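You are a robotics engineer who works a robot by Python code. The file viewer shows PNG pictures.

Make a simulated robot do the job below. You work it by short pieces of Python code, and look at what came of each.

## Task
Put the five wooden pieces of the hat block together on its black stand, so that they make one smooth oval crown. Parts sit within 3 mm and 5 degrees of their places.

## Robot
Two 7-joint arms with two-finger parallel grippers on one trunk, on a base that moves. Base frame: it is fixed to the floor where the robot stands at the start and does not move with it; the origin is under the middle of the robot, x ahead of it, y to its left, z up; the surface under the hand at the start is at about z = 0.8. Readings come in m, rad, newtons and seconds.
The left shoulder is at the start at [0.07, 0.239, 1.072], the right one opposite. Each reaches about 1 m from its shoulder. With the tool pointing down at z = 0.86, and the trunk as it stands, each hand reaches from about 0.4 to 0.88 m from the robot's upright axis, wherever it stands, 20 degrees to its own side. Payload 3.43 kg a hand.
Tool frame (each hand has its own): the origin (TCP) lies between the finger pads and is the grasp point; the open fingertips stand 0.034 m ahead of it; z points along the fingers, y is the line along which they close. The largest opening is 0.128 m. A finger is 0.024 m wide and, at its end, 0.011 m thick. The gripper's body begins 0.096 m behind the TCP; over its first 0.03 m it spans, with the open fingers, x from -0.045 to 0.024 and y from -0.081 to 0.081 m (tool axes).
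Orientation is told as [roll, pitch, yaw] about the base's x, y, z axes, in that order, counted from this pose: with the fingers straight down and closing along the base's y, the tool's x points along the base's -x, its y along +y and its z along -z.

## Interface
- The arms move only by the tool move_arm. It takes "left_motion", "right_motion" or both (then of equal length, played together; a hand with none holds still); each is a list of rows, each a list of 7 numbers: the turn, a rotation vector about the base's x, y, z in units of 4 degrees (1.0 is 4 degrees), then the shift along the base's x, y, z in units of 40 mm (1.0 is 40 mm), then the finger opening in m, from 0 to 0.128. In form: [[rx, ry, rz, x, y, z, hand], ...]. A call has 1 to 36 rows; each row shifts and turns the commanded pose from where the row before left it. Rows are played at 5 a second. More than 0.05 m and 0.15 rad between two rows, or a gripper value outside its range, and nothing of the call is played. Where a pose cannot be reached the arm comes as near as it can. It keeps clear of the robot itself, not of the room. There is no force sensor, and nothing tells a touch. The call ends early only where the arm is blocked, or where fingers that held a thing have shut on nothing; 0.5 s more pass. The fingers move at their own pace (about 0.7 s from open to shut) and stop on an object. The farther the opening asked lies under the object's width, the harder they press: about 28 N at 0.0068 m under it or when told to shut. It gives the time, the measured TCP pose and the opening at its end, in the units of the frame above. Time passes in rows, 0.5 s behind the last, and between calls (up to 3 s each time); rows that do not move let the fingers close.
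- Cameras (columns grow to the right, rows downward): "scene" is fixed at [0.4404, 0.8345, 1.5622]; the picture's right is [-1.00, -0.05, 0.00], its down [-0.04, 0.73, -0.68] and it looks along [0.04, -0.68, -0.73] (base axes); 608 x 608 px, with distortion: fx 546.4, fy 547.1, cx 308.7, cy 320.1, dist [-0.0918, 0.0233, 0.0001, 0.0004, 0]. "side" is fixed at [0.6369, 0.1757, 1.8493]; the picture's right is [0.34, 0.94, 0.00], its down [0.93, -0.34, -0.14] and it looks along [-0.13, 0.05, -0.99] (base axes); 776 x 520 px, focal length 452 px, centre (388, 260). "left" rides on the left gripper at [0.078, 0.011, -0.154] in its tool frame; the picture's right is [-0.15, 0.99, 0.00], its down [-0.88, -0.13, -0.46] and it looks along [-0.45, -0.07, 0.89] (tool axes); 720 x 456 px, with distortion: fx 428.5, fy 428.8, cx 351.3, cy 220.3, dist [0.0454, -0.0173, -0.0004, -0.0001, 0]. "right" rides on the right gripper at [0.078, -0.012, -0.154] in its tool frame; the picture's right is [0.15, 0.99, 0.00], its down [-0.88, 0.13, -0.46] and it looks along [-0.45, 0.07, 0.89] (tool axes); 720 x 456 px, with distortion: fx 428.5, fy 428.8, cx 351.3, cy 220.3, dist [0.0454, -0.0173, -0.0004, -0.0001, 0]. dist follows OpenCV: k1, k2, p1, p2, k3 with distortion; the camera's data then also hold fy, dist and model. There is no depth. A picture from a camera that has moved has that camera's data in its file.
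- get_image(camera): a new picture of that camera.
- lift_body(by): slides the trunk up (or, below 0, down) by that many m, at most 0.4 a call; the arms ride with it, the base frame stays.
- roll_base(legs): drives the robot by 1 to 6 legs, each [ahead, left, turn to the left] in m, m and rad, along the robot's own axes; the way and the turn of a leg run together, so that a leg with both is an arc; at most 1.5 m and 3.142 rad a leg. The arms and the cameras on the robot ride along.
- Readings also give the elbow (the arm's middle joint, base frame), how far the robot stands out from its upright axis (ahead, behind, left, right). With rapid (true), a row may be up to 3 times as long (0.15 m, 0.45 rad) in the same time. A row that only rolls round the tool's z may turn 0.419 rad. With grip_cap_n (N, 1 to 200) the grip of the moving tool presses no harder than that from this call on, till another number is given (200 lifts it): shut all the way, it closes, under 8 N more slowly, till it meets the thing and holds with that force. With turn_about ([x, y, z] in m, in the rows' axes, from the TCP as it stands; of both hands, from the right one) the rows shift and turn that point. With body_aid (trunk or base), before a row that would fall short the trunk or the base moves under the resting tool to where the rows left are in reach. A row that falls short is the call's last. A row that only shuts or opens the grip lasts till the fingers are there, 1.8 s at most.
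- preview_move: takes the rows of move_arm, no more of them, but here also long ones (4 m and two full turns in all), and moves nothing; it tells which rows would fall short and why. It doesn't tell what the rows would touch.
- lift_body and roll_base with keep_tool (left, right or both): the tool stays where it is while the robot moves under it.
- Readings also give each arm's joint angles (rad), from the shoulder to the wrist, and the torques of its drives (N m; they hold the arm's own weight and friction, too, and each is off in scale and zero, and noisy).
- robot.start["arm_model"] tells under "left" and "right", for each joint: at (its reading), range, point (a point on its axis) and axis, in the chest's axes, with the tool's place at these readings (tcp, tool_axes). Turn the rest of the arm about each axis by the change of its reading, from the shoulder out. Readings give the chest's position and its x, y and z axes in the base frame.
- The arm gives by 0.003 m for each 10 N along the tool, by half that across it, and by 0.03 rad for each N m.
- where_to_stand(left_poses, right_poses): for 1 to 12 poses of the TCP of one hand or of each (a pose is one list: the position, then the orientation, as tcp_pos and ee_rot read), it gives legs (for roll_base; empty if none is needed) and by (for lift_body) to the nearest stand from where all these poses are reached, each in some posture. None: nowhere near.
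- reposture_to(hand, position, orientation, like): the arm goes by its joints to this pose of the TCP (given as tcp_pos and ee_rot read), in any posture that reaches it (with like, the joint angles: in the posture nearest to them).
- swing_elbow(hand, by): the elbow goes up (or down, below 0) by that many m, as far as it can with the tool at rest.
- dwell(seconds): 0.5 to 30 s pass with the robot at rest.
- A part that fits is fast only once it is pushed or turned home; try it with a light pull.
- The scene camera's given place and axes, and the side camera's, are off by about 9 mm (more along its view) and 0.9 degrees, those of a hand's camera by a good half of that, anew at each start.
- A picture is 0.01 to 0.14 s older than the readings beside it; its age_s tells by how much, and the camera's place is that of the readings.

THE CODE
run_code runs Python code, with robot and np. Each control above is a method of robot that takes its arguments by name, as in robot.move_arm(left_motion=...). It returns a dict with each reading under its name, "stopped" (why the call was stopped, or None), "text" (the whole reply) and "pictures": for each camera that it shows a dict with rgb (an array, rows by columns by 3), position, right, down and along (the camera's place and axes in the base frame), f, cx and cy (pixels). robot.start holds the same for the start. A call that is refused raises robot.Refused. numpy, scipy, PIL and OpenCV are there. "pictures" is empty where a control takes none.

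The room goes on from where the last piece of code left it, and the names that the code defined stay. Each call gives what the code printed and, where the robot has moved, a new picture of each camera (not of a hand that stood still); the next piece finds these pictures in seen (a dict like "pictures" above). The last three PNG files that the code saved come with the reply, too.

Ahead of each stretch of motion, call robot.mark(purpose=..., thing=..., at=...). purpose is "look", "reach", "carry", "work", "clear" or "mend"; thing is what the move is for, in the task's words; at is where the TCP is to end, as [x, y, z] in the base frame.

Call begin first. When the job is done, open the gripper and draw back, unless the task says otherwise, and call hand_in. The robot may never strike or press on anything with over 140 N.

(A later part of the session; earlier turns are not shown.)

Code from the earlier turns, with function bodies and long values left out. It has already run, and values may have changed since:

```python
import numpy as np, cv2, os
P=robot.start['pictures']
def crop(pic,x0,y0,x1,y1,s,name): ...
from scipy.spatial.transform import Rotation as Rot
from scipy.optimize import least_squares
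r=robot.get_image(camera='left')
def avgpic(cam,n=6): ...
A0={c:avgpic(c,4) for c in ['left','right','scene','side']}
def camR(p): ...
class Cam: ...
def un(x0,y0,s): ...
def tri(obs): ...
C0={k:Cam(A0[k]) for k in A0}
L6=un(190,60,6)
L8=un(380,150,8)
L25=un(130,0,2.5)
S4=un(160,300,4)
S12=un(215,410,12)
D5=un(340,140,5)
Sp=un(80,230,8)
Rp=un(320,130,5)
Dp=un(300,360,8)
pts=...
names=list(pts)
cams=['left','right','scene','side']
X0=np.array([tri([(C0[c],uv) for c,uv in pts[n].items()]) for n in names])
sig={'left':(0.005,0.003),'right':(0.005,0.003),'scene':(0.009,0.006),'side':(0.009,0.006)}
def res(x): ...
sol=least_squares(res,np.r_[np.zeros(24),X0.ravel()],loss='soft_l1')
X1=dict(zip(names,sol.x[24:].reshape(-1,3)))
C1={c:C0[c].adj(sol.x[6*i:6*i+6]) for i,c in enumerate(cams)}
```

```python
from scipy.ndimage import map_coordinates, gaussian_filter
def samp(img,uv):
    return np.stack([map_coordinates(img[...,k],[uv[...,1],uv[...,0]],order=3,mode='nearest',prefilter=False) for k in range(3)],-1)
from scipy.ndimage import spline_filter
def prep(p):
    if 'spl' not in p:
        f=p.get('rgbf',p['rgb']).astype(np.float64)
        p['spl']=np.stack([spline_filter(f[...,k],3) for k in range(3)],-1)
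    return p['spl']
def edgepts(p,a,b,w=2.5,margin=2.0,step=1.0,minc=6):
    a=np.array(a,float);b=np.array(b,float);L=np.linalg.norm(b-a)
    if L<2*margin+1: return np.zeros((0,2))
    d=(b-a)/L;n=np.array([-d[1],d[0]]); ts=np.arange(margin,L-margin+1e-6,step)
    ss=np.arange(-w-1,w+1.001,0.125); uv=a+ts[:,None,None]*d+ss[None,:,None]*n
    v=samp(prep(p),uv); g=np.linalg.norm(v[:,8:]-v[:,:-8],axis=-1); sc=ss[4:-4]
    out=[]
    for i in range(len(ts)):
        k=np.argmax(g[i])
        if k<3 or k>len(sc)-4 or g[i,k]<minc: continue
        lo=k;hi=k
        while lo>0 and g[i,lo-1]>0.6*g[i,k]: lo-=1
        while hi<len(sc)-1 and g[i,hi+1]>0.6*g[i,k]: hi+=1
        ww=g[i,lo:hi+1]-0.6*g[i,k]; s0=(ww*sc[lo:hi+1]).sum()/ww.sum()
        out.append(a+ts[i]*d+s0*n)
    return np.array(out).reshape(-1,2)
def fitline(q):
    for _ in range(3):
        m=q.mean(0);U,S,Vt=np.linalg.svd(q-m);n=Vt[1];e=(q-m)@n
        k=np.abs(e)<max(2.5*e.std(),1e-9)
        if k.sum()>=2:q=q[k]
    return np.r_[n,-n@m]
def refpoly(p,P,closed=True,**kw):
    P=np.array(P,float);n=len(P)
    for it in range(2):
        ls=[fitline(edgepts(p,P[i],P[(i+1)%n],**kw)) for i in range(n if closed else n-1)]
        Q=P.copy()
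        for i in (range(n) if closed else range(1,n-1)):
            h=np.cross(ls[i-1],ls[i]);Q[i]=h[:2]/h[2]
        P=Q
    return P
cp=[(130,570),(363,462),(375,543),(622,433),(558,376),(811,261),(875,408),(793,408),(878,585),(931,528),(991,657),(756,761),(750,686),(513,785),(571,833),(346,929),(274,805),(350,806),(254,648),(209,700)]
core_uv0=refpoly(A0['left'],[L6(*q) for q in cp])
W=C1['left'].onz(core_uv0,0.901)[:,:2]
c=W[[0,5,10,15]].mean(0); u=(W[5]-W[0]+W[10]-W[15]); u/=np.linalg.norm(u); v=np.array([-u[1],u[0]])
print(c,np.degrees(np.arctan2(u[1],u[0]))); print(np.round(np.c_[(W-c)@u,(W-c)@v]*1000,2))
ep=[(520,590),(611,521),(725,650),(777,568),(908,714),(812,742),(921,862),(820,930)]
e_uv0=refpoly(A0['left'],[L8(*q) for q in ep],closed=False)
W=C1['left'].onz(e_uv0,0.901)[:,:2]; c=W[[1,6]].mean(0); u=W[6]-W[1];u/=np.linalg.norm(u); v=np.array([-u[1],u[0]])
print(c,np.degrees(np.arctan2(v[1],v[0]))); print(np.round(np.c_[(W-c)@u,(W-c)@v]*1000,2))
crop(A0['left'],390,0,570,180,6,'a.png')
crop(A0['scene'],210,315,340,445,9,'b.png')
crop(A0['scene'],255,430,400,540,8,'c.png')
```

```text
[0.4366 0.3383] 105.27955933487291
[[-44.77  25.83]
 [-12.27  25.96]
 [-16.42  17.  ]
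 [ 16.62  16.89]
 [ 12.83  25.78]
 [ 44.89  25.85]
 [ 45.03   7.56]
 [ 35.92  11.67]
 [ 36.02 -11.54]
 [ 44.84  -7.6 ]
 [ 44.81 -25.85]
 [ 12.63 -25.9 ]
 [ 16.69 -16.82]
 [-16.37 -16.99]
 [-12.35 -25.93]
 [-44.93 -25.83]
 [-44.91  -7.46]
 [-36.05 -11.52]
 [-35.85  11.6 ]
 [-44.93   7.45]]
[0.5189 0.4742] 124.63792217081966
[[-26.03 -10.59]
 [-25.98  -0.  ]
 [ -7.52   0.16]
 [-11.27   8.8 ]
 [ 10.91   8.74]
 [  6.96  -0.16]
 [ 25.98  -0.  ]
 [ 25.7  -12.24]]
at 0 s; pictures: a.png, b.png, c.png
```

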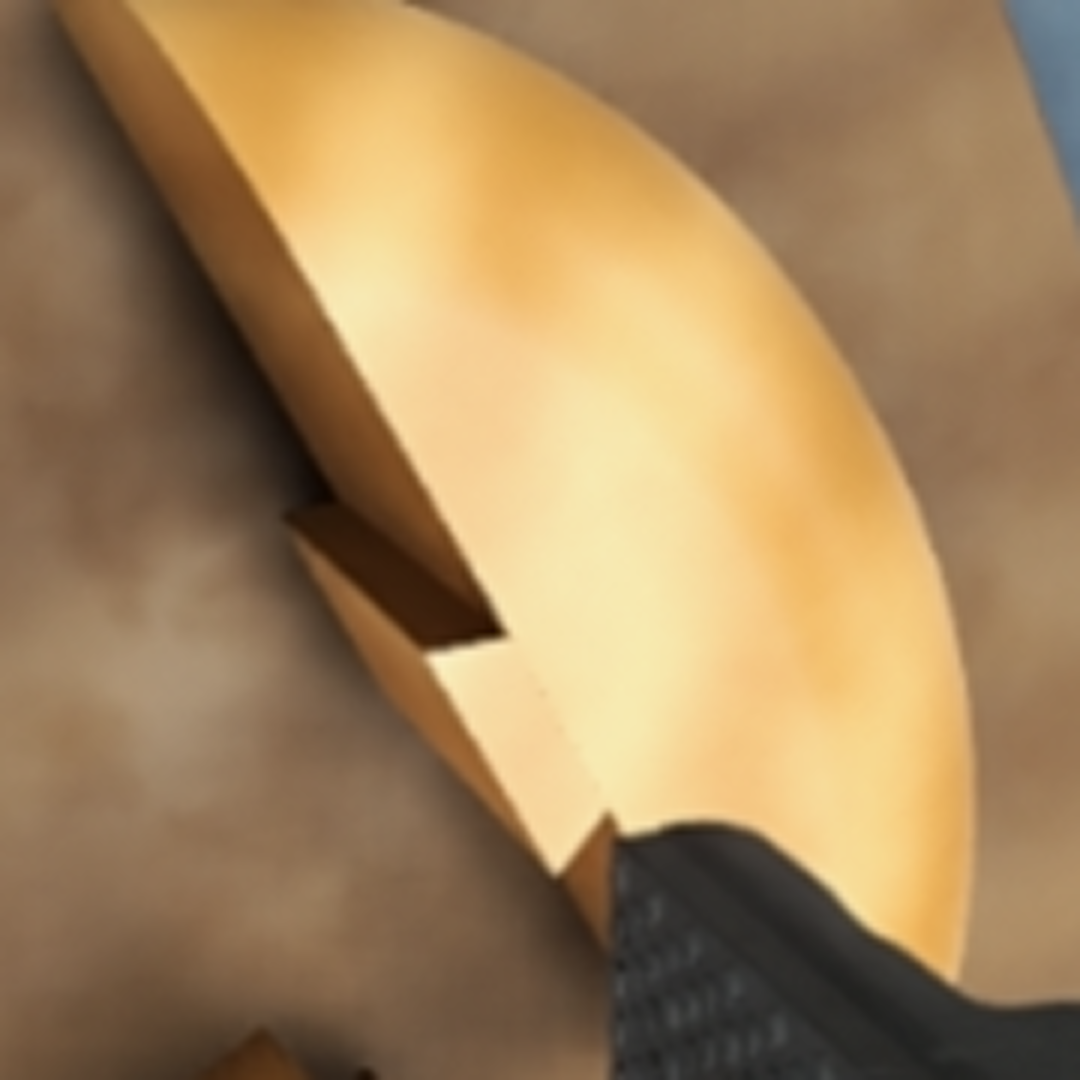

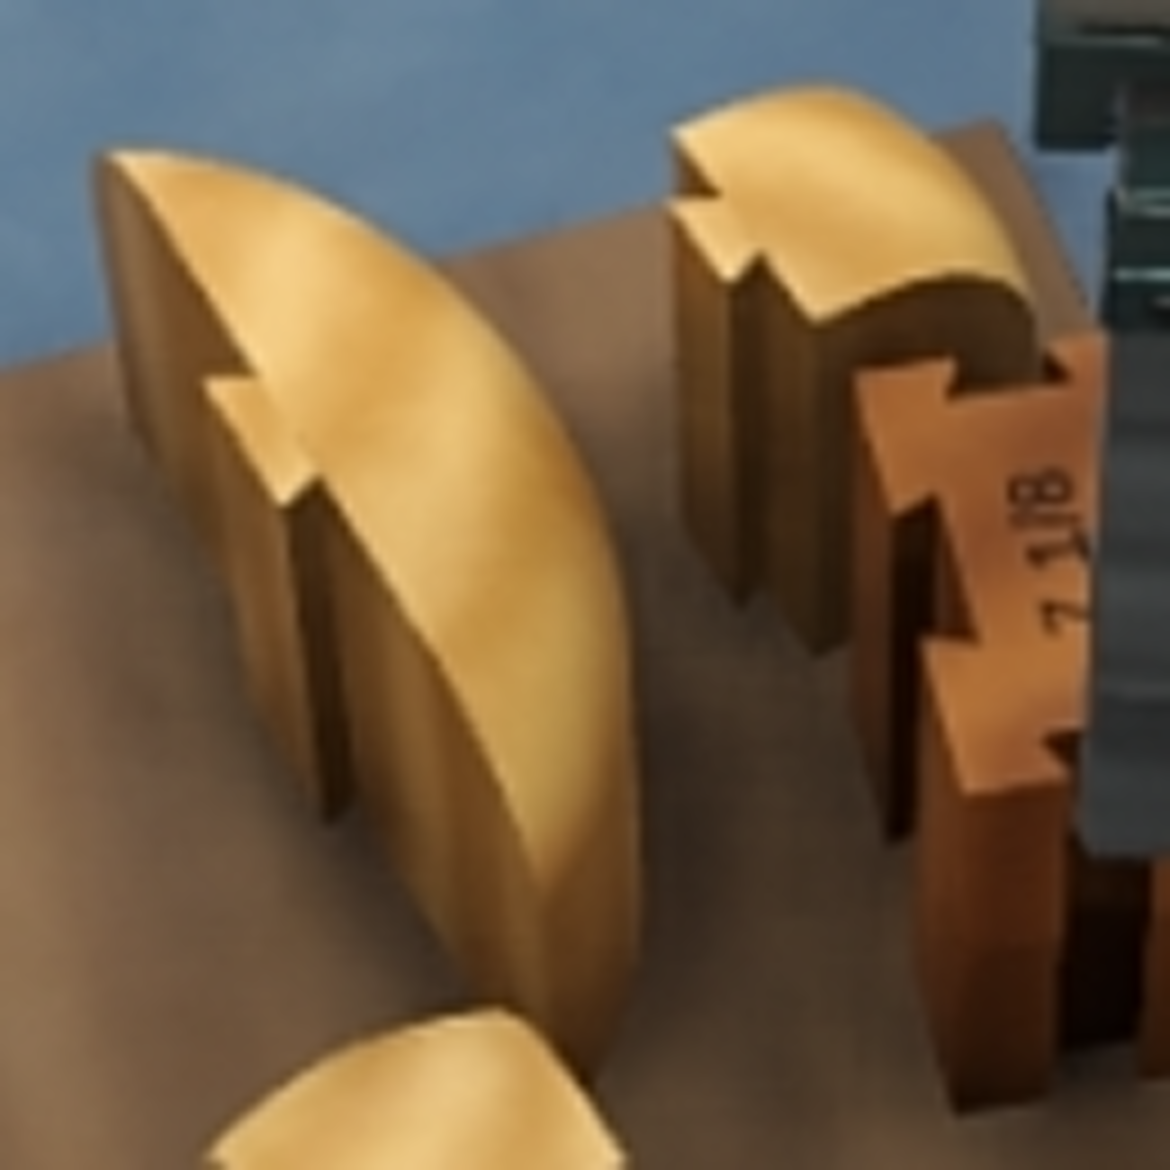

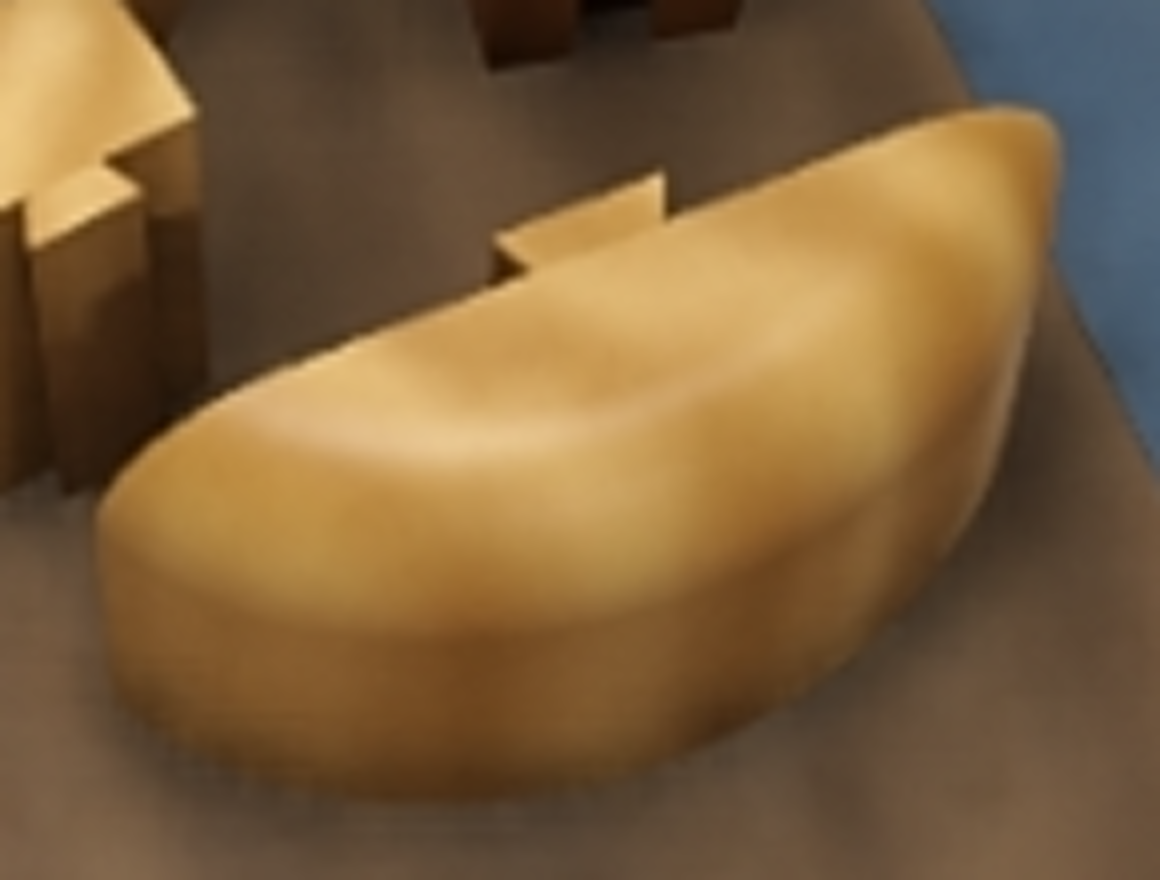

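```python
def onplane(c,uv,p0,n):
    d=c.ray(uv); return c.t+d*(((np.array(p0)-c.t)@n)/(d@n))[:,None]
def frame(x,y,deg,z=0.8027):
    T=np.eye(4);T[:3,:3]=Rot.from_euler('z',deg,degrees=True).as_matrix();T[:3,3]=[x,y,z];return T
def tf(T,X): return np.atleast_2d(X)@T[:3,:3].T+T[:3,3]
inv=np.linalg.inv
# piece frames: origin at the middle of the flat face's bottom edge, x = tongue direction
TE1=frame(0.5189,0.4742,124.6)
prof=[(611,521),(540,575),(470,625),(400,668),(340,695),(280,708),(235,704),(207,685),(185,600),(165,510),(143,415),(290,295),(430,170)]
Wp=onplane(C1['left'],[L8(*q) for q in prof],tf(TE1,[0,0.026,0])[0],TE1[:3,1])
print(np.round(tf(inv(TE1),Wp)*1000,1))
S9=un(210,315,9)
a=C1['scene'].onz([S9(818,322),S9(671,133),S9(668,204),S9(729,281)],0.901);print(a)
TE2=frame(0.4956,0.2695,33.4)
prof=[(818,322),(870,297),(920,280),(970,275),(1010,285),(1033,315),(1036,350),(818,655)]
Wp=onplane(C1['scene'],[S9(*q) for q in prof],tf(TE2,[0,0.026,0])[0],TE2[:3,1])
print(np.round(tf(inv(TE2),Wp)*1000,1))
m=(X1['S1c']+X1['S1d'])/2; TS1=frame(m[0]-0.0087*np.cos(np.radians(34.8)),m[1]-0.0087*np.sin(np.radians(34.8)),34.8)
m=(X1['S2c']+X1['S2d'])/2; TS2=frame(m[0]-0.0087*np.cos(np.radians(-62.2)),m[1]-0.0087*np.sin(np.radians(-62.2)),-62.2)
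print(TS1[:3,3],TS2[:3,3])
print('S1 tips',tf(inv(TS1),C1['side'].onz([D5(640,490),D5(390,835)],0.865))*1000)
print('S1 bottom tip',tf(inv(TS1),C1['left'].onz([L6(1090,835),L6(900,808),L6(700,845)],0.8027))*1000,tf(inv(TS1),C1['scene'].onz([S9(130,425)],0.8027))*1000)
S8=un(255,430,8)
print('S2 bottom',tf(inv(TS2),C1['scene'].onz([S8(*q) for q in [(120,690),(200,750),(300,785),(450,800),(600,785),(750,725),(860,650),(960,535)]],0.8027))*1000)
print('S2 bottom tip',tf(inv(TS2),C1['side'].onz([D5(853,408)],0.8027))*1000)
print('table edge',C1['side'].onz([(360,217),(200,365),(530,112),(686,262),(432,518)],0.8))
print('base',C1['side'].onz([(369,189),(355,228),(322,258),(290,261),(230,233),(212,178)],0.15))
print('tray',C1['scene'].onz([(118,177),(128,222),(29,243),(30,192)],0.85))
print('disc',C1['side'].onz([Dp(122,505),Dp(883,505),Dp(505,105),Dp(505,903)],0.81))
```

```text
[[  0.2  26.   98.3]
 [ -8.2  26.   98.4]
 [-16.6  26.   97.9]
 [-24.9  26.   96.2]
 [-31.9  26.   93.1]
 [-38.6  26.   87.6]
 [-43.5  26.   80.8]
 [-46.2  26.   73.4]
 [-46.5  26.   53.5]
 [-46.3  26.   30.7]
 [-46.3  26.    3.8]
 [-22.8  26.    3.8]
 [ -0.6  26.    1.1]]
[[0.4807 0.2905 0.901 ]
 [0.5105 0.2478 0.901 ]
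 [0.5095 0.2649 0.901 ]
 [0.497  0.2822 0.901 ]]
[[ -0.7  26.   98.6]
 [-11.2  26.   99.3]
 [-21.3  26.   98.1]
 [-31.7  26.   93.5]
 [-40.2  26.   85.9]
 [-45.3  26.   74.6]
 [-46.3  26.   64.1]
 [ -0.2  26.    1.2]]
[0.5692 0.3199 0.8027] [0.427  0.4807 0.8027]
S1 tips [[  2.2646  94.3861  62.3   ]
 [ -1.2051 -94.1226  62.3   ]]
S1 bottom tip [[  1.8576  91.1268   0.    ]
 [-23.4746  71.4022   0.    ]
 [-41.5868  42.3269   0.    ]] [[ -0.9297 -91.8952   0.    ]]
S2 bottom [[  2.7414  91.0156   0.    ]
 [-13.3953  82.1074   0.    ]
 [-26.5041  68.3589   0.    ]
 [-39.7775  45.2255   0.    ]
 [-48.1238  19.8496   0.    ]
 [-49.135   -9.3979   0.    ]
 [-44.7229 -33.9311   0.    ]
 [-32.5921 -61.1375   0.    ]]
S2 bottom tip [[ 1.2283 90.0254  0.    ]]
table edge [[ 0.376   0.1916  0.8   ]
 [ 0.5767 -0.2648  0.8   ]
 [ 0.2697  0.6706  0.8   ]
 [ 0.7367  0.8708  0.8   ]
 [ 1.0592  0.1168  0.8   ]]
base [[ 0.1218  0.2717  0.15  ]
 [ 0.2489  0.1696  0.15  ]
 [ 0.3159  0.0133  0.15  ]
 [ 0.2854 -0.1048  0.15  ]
 [ 0.1039 -0.2876  0.15  ]
 [-0.1293 -0.2895  0.15  ]]
tray [[ 0.9638 -0.2647  0.85  ]
 [ 0.885  -0.0883  0.85  ]
 [ 1.0772 -0.0053  0.85  ]
 [ 1.1576 -0.1922  0.85  ]]
disc [[ 0.7834 -0.0569  0.81  ]
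 [ 0.8546  0.1409  0.81  ]
 [ 0.7176  0.0786  0.81  ]
 [ 0.9174  0.0081  0.81  ]]
at 0 s; pictures: none, as the robot has not moved
```

```python
R0=np.diag([-1.,1,-1])
def Rtool(rpy): return Rot.from_euler('xyz',rpy).as_matrix()@R0
def Tof(r,h):
    T=np.eye(4);T[:3,:3]=Rtool(r[h+'_ee_rot']);T[:3,3]=r[h+'_tcp_pos'];return T
AM=robot.start['arm_model']
def fk(h,q):
    m=AM[h];T=np.eye(4);ps=[]
    for i in range(7):
        a=np.array(m['axis'][i]);a/=np.linalg.norm(a);p=np.array(m['point'][i]);ps.append(tf(T,p)[0])
        R=Rot.from_rotvec(a*(q[i]-m['at'][i])).as_matrix();E=np.eye(4);E[:3,:3]=R;E[:3,3]=p-R@p;T=T@E
    M=np.eye(4);M[:3,:3]=np.array(m['tool_axes']).T;M[:3,3]=m['tcp'];return T@M,ps
def ik(h,pos,R,q0):
    rg=np.array(AM[h]['range']);mid=rg.mean(1);hw=(rg[:,1]-rg[:,0])/2
    def f(q):
        T,_=fk(h,q);return np.r_[(T[:3,3]-pos)*1000,Rot.from_matrix(T[:3,:3]@R.T).as_rotvec()*300,((q-mid)/hw)**4,0.2*(q-q0)]
    s=least_squares(f,np.clip(q0,rg[:,0]+.01,rg[:,1]-.01),bounds=(rg[:,0],rg[:,1]));return s.x,np.linalg.norm(s.fun[:6]),np.min(hw-np.abs(s.x-mid))
d=np.radians
poses={'core':([0.437,0.338,0.89],15),'coreX':([0.437,0.338,0.89],-75),'coreUp':([0.437,0.338,1.01],15),'E1':([0.53,0.455,1.01],-55),'E2':([0.477,0.257,0.89],33),'E2up':([0.477,0.257,1.01],33),'S1':([0.55,0.305,1.01],-55),'S2':([0.417,0.5,0.89],28),
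'tE1':([0.855,-0.015,0.9],-57.6),'tE1up':([0.855,-0.015,1.01],-57.6),'tS2':([0.858,0.067,0.93],-57.6),'tS1':([0.78,0.017,1.01],-57.6)}
print(robot.where_to_stand(left_poses=[list(p)+[0,0,d(y)] for p,y in poses.values()])['text'])
q0=np.array(robot.start['left_joint angles'])
for base in [(0.10,-0.10,0,0.1),(0.12,-0.14,0,0.1),(0.12,-0.14,0,0.18),(0.12,-0.14,0,0.0)]:
    Tb=frame(base[0],base[1],base[2],1.0725+base[3]);print(base)
    for n,(p,y) in poses.items():
        q,e,m=ik('left',tf(inv(Tb),p)[0],Tb[:3,:3].T@Rtool([0,0,d(y)]),q0);print('  ',n,q.round(2),round(e,2),round(m,2))
```

```text
legs: [[0.225, -0.3, 0.0]]
by: 0.0
(0.1, -0.1, 0, 0.1)
   core [ 1.17  1.59 -1.35  2.43  1.44 -1.45  1.11] 0.01 0.09
   coreX [ 1.17  1.59 -1.35  2.43  1.44 -1.45 -0.46] 0.01 0.09
   coreUp [ 1.48  1.57 -1.23  2.41  1.77 -1.74  1.12] 0.01 0.1
   E1 [ 1.67  1.53 -1.48  1.95  1.65 -1.75 -0.53] 0.0 0.25
   E2 [ 1.44  1.32 -1.6   2.44  1.44 -1.5   1.7 ] 0.01 0.08
   E2up [ 1.91  1.31 -1.71  2.42  1.78 -1.63  1.69] 0.01 0.09
   S1 [ 1.89  1.29 -1.73  2.16  1.73 -1.64 -0.09] 0.0 0.35
   S2 [ 1.05  1.84 -1.33  2.1   1.56 -1.28  0.77] 0.0 0.41
   tE1 [ 1.56  0.21 -1.68  0.98  1.62 -1.48 -0.24] 0.0 0.53
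   tE1up [ 1.74  0.2  -1.73  0.96  1.78 -1.57 -0.26] 0.0 0.44
   tS2 [ 1.61  0.35 -1.7   1.05  1.66 -1.5  -0.31] 0.0 0.51
   tS1 [ 1.79  0.4  -1.75  1.4   1.79 -1.52 -0.03] 0.0 0.49
(0.12, -0.14, 0, 0.1)
   core [ 1.04  1.71 -1.27  2.39  1.46 -1.37  0.97] 0.01 0.12
   coreX [ 1.03  1.71 -1.26  2.39  1.46 -1.37 -0.6 ] 0.01 0.12
   coreUp [ 0.53  1.89 -0.5   2.38  1.8  -1.41  0.89] 0.01 0.13
   E1 [ 1.14  1.6  -0.96  1.91  1.65 -1.74 -0.64] 0.0 0.26
   E2 [ 1.33  1.45 -1.5   2.44  1.43 -1.49  1.57] 0.01 0.07
   E2up [ 1.85  1.45 -1.61  2.43  1.78 -1.7   1.57] 0.01 0.09
   S1 [ 1.86  1.4  -1.68  2.16  1.71 -1.69 -0.19] 0.0 0.32
   S2 [ 1.07  1.89 -1.38  2.03  1.59 -1.26  0.63] 0.0 0.49
   tE1 [ 1.57  0.33 -1.69  1.15  1.62 -1.46 -0.19] 0.0 0.55
   tE1up [ 1.76  0.32 -1.74  1.13  1.78 -1.55 -0.21] 0.0 0.46
   tS2 [ 1.62  0.47 -1.71  1.19  1.66 -1.49 -0.29] 0.0 0.52
   tS1 [ 1.8   0.51 -1.76  1.51  1.78 -1.51 -0.03] 0.0 0.49
(0.12, -0.14, 0, 0.18)
   core [ 0.95  1.64 -1.43  2.33  1.26 -1.2   1.01] 0.0 0.18
   coreX [ 0.94  1.64 -1.42  2.33  1.26 -1.2  -0.56] 0.0 0.18
   coreUp [ 0.96  1.74 -1.07  2.4   1.57 -1.44  0.95] 0.01 0.11
   E1 [ 1.18  1.62 -1.23  1.93  1.57 -1.53 -0.65] 0.0 0.48
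   E2 [ 1.06  1.41 -1.47  2.38  1.22 -1.36  1.58] 0.01 0.13
   E2up [ 1.49  1.46 -1.52  2.45  1.55 -1.56  1.56] 0.01 0.06
   S1 [ 1.54  1.41 -1.57  2.18  1.56 -1.55 -0.19] 0.0 0.33
   S2 [ 0.99  1.82 -1.52  1.98  1.49 -1.05  0.67] 0.0 0.54
   tE1 [ 1.43  0.31 -1.65  1.1   1.51 -1.4  -0.21] 0.0 0.6
   tE1up [ 1.62  0.33 -1.71  1.15  1.67 -1.48 -0.19] 0.0 0.52
   tS2 [ 1.48  0.46 -1.66  1.15  1.55 -1.42 -0.3 ] 0.0 0.58
   tS1 [ 1.65  0.52 -1.73  1.53  1.65 -1.46 -0.  ] 0.0 0.55
(0.12, -0.14, 0, 0.0)
   core [ 0.59  1.85 -0.59  2.39  1.74 -1.42  0.91] 0.01 0.12
   coreX [ 0.62  1.84 -0.61  2.39  1.74 -1.43 -0.65] 0.01 0.12
   coreUp [ 0.45  2.05 -0.23  2.28  2.07 -1.48  0.78] 0.0 0.23
   E1 [ 2.1   1.52 -1.64  1.82  1.72 -2.01 -0.63] 0.01 0.0
   E2 [ 1.76  1.45 -1.58  2.44  1.72 -1.67  1.57] 0.01 0.07
   E2up [ 2.24  1.37 -1.72  2.32  2.02 -1.84  1.58] 0.0 0.17
   S1 [ 2.22  1.33 -1.82  2.07  1.9  -1.83 -0.19] 0.0 0.17
   S2 [ 0.9   1.98 -1.02  2.03  1.77 -1.4   0.59] 0.0 0.49
   tE1 [ 1.74  0.32 -1.74  1.14  1.77 -1.54 -0.21] 0.0 0.47
   tE1up [ 1.92  0.28 -1.79  1.02  1.92 -1.64 -0.28] 0.0 0.36
   tS2 [ 1.8   0.45 -1.77  1.15  1.8  -1.57 -0.32] 0.0 0.44
   tS1 [ 1.98  0.47 -1.79  1.43  1.94 -1.6  -0.09] 0.0 0.41
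at 0 s; pictures: scene, side
```

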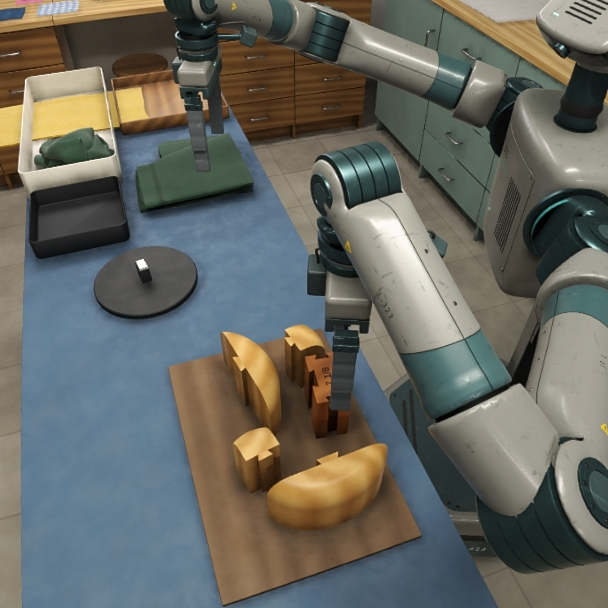

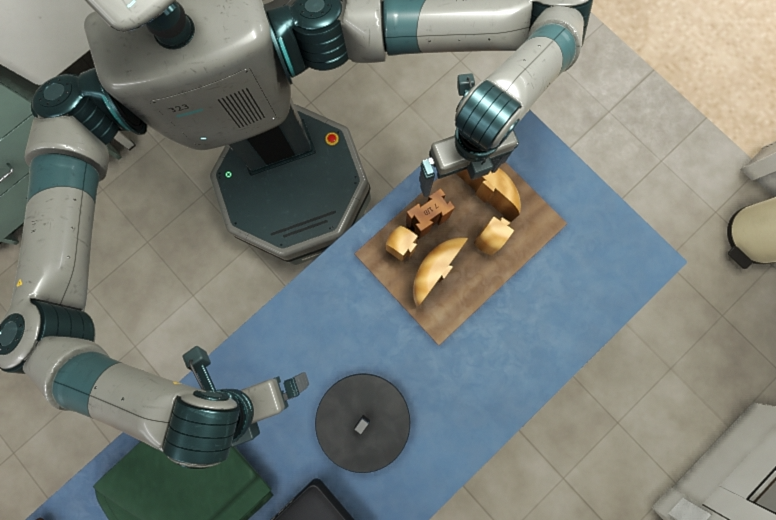

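```python
from scipy.spatial.transform import Slerp
from scipy.interpolate import PchipInterpolator
cur=robot.start
def pose(p,yaw,roll=0,pitch=0):
    T=np.eye(4);T[:3,:3]=Rtool([roll,pitch,np.radians(yaw)]);T[:3,3]=p;return T
def mkrows(T0,Ts,g0,g1,vmax=0.04,wmax=0.12,nmin=2,ease=2.5,gfrac=(0,0.7),blend=0.03):
    Ts=[T0]+list(Ts);Ps=np.array([T[:3,3] for T in Ts]);Rs=Rot.from_matrix([T[:3,:3] for T in Ts])
    seg=np.array([max(np.linalg.norm(Ps[i+1]-Ps[i])/vmax,(Rs[i+1]*Rs[i].inv()).magnitude()/wmax,1e-4) for i in range(len(Ts)-1)])
    k=np.r_[0,np.cumsum(seg)];tot=k[-1];n=nmin
    while True:
        i=np.arange(n)+.5;w=np.minimum(1,np.minimum(i,n-i)/ease+0.1)
        if w.sum()>=tot:break
        n+=1
    s=np.clip(np.r_[0,np.cumsum(w)]/w.sum()*tot,0,tot)
    f=lambda s:np.stack([np.interp(s,k,Ps[:,j]) for j in range(3)],1)
    h=np.minimum(blend/vmax,np.minimum(s,tot-s))
    Pp=np.mean([f(s+a*h) for a in np.linspace(-1,1,11)],0);Rr=Slerp(k,Rs)(s)
    rows=[]
    for i in range(n):
        a=np.clip(((i+1)/n-gfrac[0])/(gfrac[1]-gfrac[0]),0,1)
        rows.append([float(x) for x in np.r_[(Rr[i+1]*Rr[i].inv()).as_rotvec()/np.radians(4),(Pp[i+1]-Pp[i])/0.04,g0+(g1-g0)*a]])
    return rows
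TL0=Tof(cur,'left')
def Tcam(c):
    T=np.eye(4);T[:3,:3]=c.R;T[:3,3]=c.t;return T
print(inv(TL0)@Tcam(C0['left']));print(inv(Tof(cur,'right'))@Tcam(C0['right']))
print(cur['left_tcp_pos'],cur['left_ee_rot'])
tips=np.array([[.012,.064,.034],[-.012,.064,.034],[.012,-.064,.034],[-.012,-.064,.034]])
print(C0['left'].proj(tf(TL0,tips)),C1['left'].proj(tf(TL0,tips)))
def bright(p,g=0.6): return (255*(np.clip(p['rgbf'],0,255)/255)**g).astype(np.uint8)
crop(bright(A0['left']),470,120,720,310,5,'a.png');crop(bright(A0['left']),10,165,260,370,5,'b.png')
TC=frame(0.4366,0.3383,105.28)
g=tf(TC,[0.026,0,0])[0];print(g)
rows=mkrows(TL0,[pose([g[0],g[1],0.965],-74.7)],0.128,0.085)
print(len(rows));print(robot.preview_move(left_motion=rows+[[0,0,0,0,0,-1,0.085]]*2)['text'])
```

```text
[[-0.1449 -0.8799 -0.4525  0.0778]
 [ 0.9894 -0.1295 -0.065   0.0078]
 [-0.0014 -0.4571  0.8894 -0.1545]
 [ 0.      0.      0.      1.    ]]
[[ 0.1457 -0.8801 -0.4518  0.0789]
 [ 0.9893  0.1295  0.0668 -0.0112]
 [-0.0003 -0.4567  0.8896 -0.154 ]
 [ 0.      0.      0.      1.    ]]
[0.4179, 0.3963, 1.0426] [-0.002, 0.003, -0.001]
[[495.6389 141.0753]
 [495.1254 189.861 ]
 [219.6542 179.8205]
 [233.5463 224.6083]] [[502.5694 138.629 ]
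 [501.7609 188.028 ]
 [223.6818 178.4559]
 [237.5442 223.7446]]
[0.4297 0.3634 0.8027]
13
every row is in reach
at 0 s; pictures: scene, side, a.png, b.png
```

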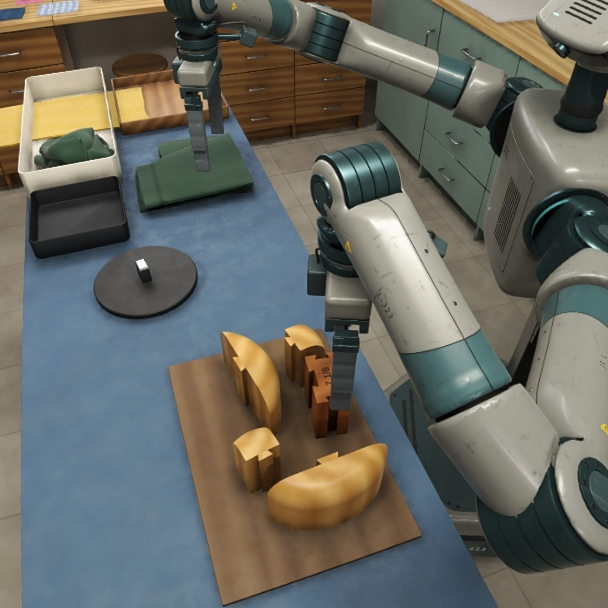

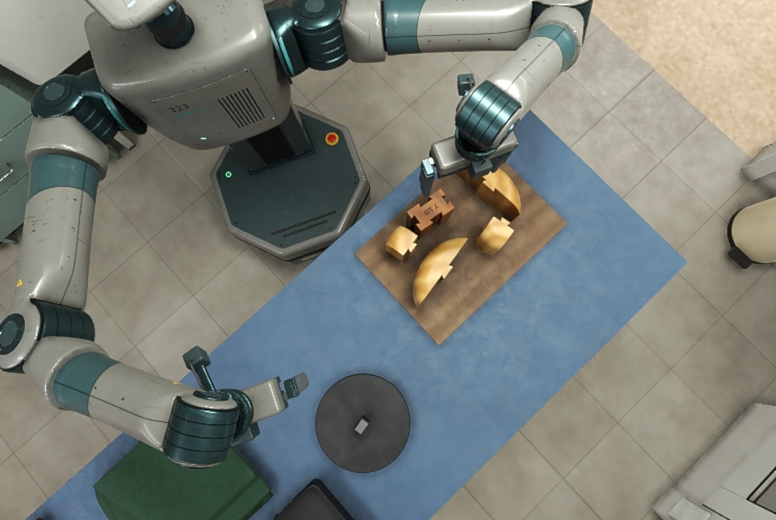

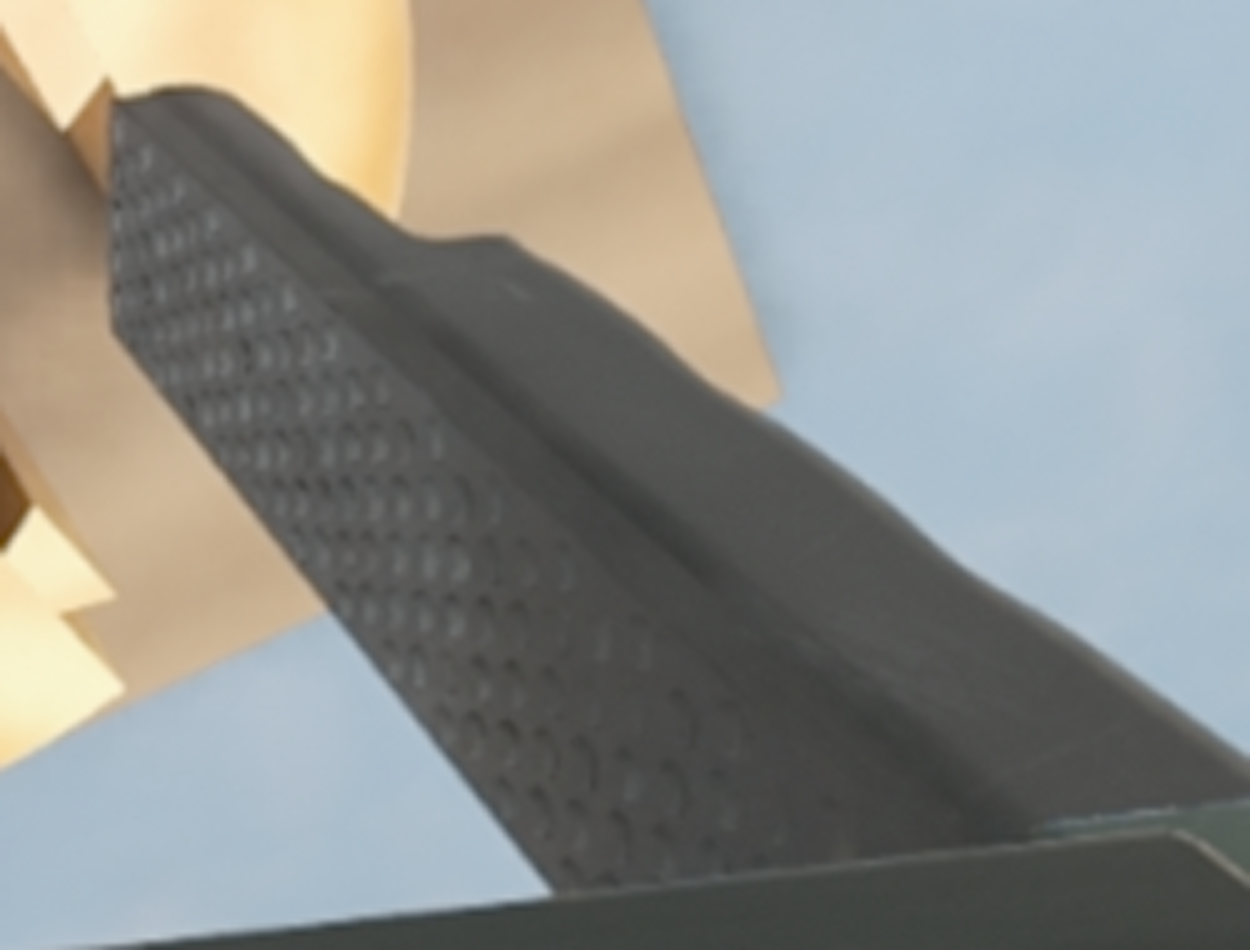

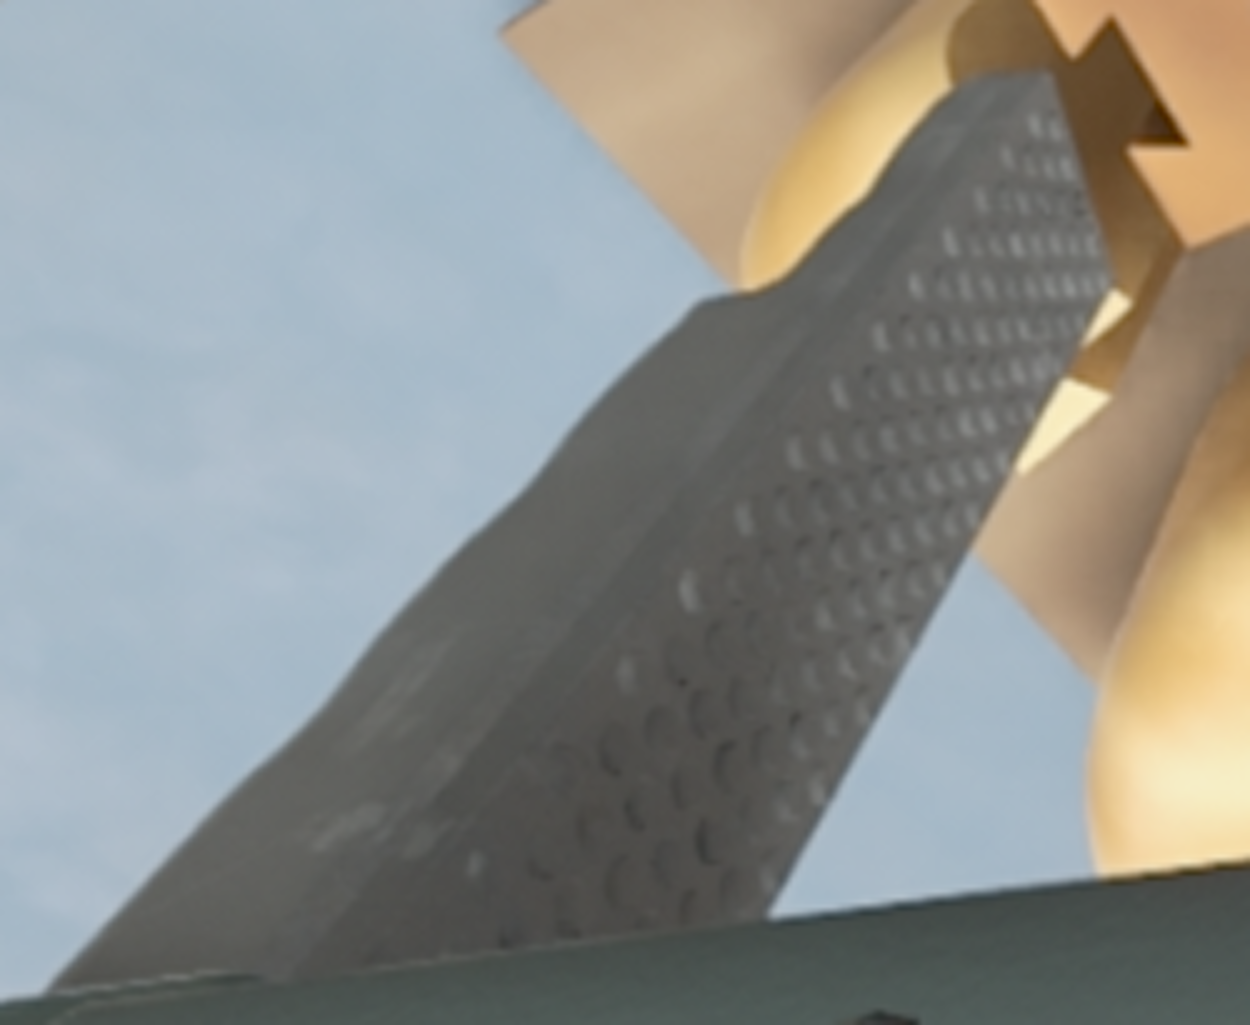

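```python
LOG=[]
def snap(r,name,cams=('left',),n=4):
    v={'name':name,'r':r,'TL':Tof(r,'left'),'TR':Tof(r,'right'),'cmd':CMD.copy()}
    for c in cams: v[c]=avgpic(c,n)
    LOG.append(v);return v
def show(r):
    print('stopped',r['stopped'],'clock',r['clock']);
    for k in ['left_tcp_pos','left_ee_rot','left_gripper_width','left_joint angles','left_joint torques','chest position','robot x, y, heading']: print(k,r.get(k))
def applyrows(T,rows):
    T=T.copy()
    for w in rows:
        T[:3,:3]=Rot.from_rotvec(np.array(w[:3])*np.radians(4)).as_matrix()@T[:3,:3];T[:3,3]+=np.array(w[3:6])*0.04
    return T
def play(rows,**kw):
    global cur,CMD,GRIP
    cur=robot.move_arm(left_motion=rows,**kw);CMD=applyrows(CMD,rows);GRIP=rows[-1][6];show(cur)
    print('cmd',CMD[:3,3],Rot.from_matrix(CMD[:3,:3]@R0).as_euler('xyz'));return cur
CMD=pose([0.418,0.395,1.043],0);GRIP=0.128
LOG.append({'name':'start','r':robot.start,'TL':TL0,'TR':Tof(robot.start,'right'),'cmd':CMD.copy(),**A0})
robot.mark(purpose='reach',thing='middle piece of the hat block',at=[0.430,0.363,0.885])
play(mkrows(CMD,[pose([0.4305,0.3645,0.965],-74.7)],0.128,0.085))
v1=snap(cur,'hoverC',('left','scene','side'))
print(cur['text'])
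print(inv(v1['TL'])@Tcam(Cam(v1['left'])));print(inv(CMD)@Tcam(Cam(v1['left'])))
```

```text
stopped None clock 4.0
left_tcp_pos [0.4282, 0.3628, 0.9651]
left_ee_rot [-0.002, 0.0, -1.307]
left_gripper_width 0.086
left_joint angles [1.696, 1.215, -1.29, 2.248, 1.864, -1.848, -0.225]
left_joint torques [9.83, -0.61, 11.24, -2.0, 0.04, 0.17, 0.11]
chest position [0.0037, 0.0015, 1.0696]
robot x, y, heading [0.0, -0.0044, -0.001]
cmd [0.4305 0.3645 0.965 ] [ 0.      0.     -1.3038]
clock: 4.0
left_tcp_pos: [0.4282, 0.3628, 0.9651]
left_ee_rot: [-0.002, 0.0, -1.307]
left_gripper_width: 0.086
left_joint angles: [1.696, 1.215, -1.29, 2.248, 1.864, -1.848, -0.225]
left_joint torques: [9.83, -0.61, 11.24, -2.0, 0.04, 0.17, 0.11]
left_elbow: [0.2451, 0.6271, 1.1027]
right_tcp_pos: [0.6743, -0.0688, 1.0785]
right_ee_rot: [-0.001, 0.002, 0.001]
right_gripper_width: 0.128
right_joint angles: [1.817, 0.246, -1.286, 1.201, -1.463, 1.974, -2.129]
right_joint torques: [30.62, -1.8, 9.1, 1.68, -0.14, 0.32, 0.07]
right_elbow: [0.4774, -0.311, 1.181]
left joints allow a turn about the tool's z of: [2.793, -3.142]
trunk travel left (down, up): [-0.552, 0.388]
robot x, y, heading: [0.0, -0.0044, -0.001]
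stands out: [0.73, 0.299, 0.708, 0.395]
chest position: [0.0037, 0.0015, 1.0696]
chest axes: [[1.0, 0.0, -0.004], [0.0, 1.0, -0.0014], [0.004, 0.0014, 1.0]]
[[-0.1446 -0.8801 -0.4522  0.0769]
 [ 0.9895 -0.1283 -0.0665  0.0126]
 [ 0.0005 -0.4571  0.8894 -0.1542]
 [ 0.      0.      0.      1.    ]]
[[-0.1478 -0.8797 -0.452   0.0758]
 [ 0.989  -0.1303 -0.0698  0.0105]
 [ 0.0025 -0.4573  0.8893 -0.1543]
 [ 0.      0.      0.      1.    ]]
at 4 s; pictures: scene, left, side
```

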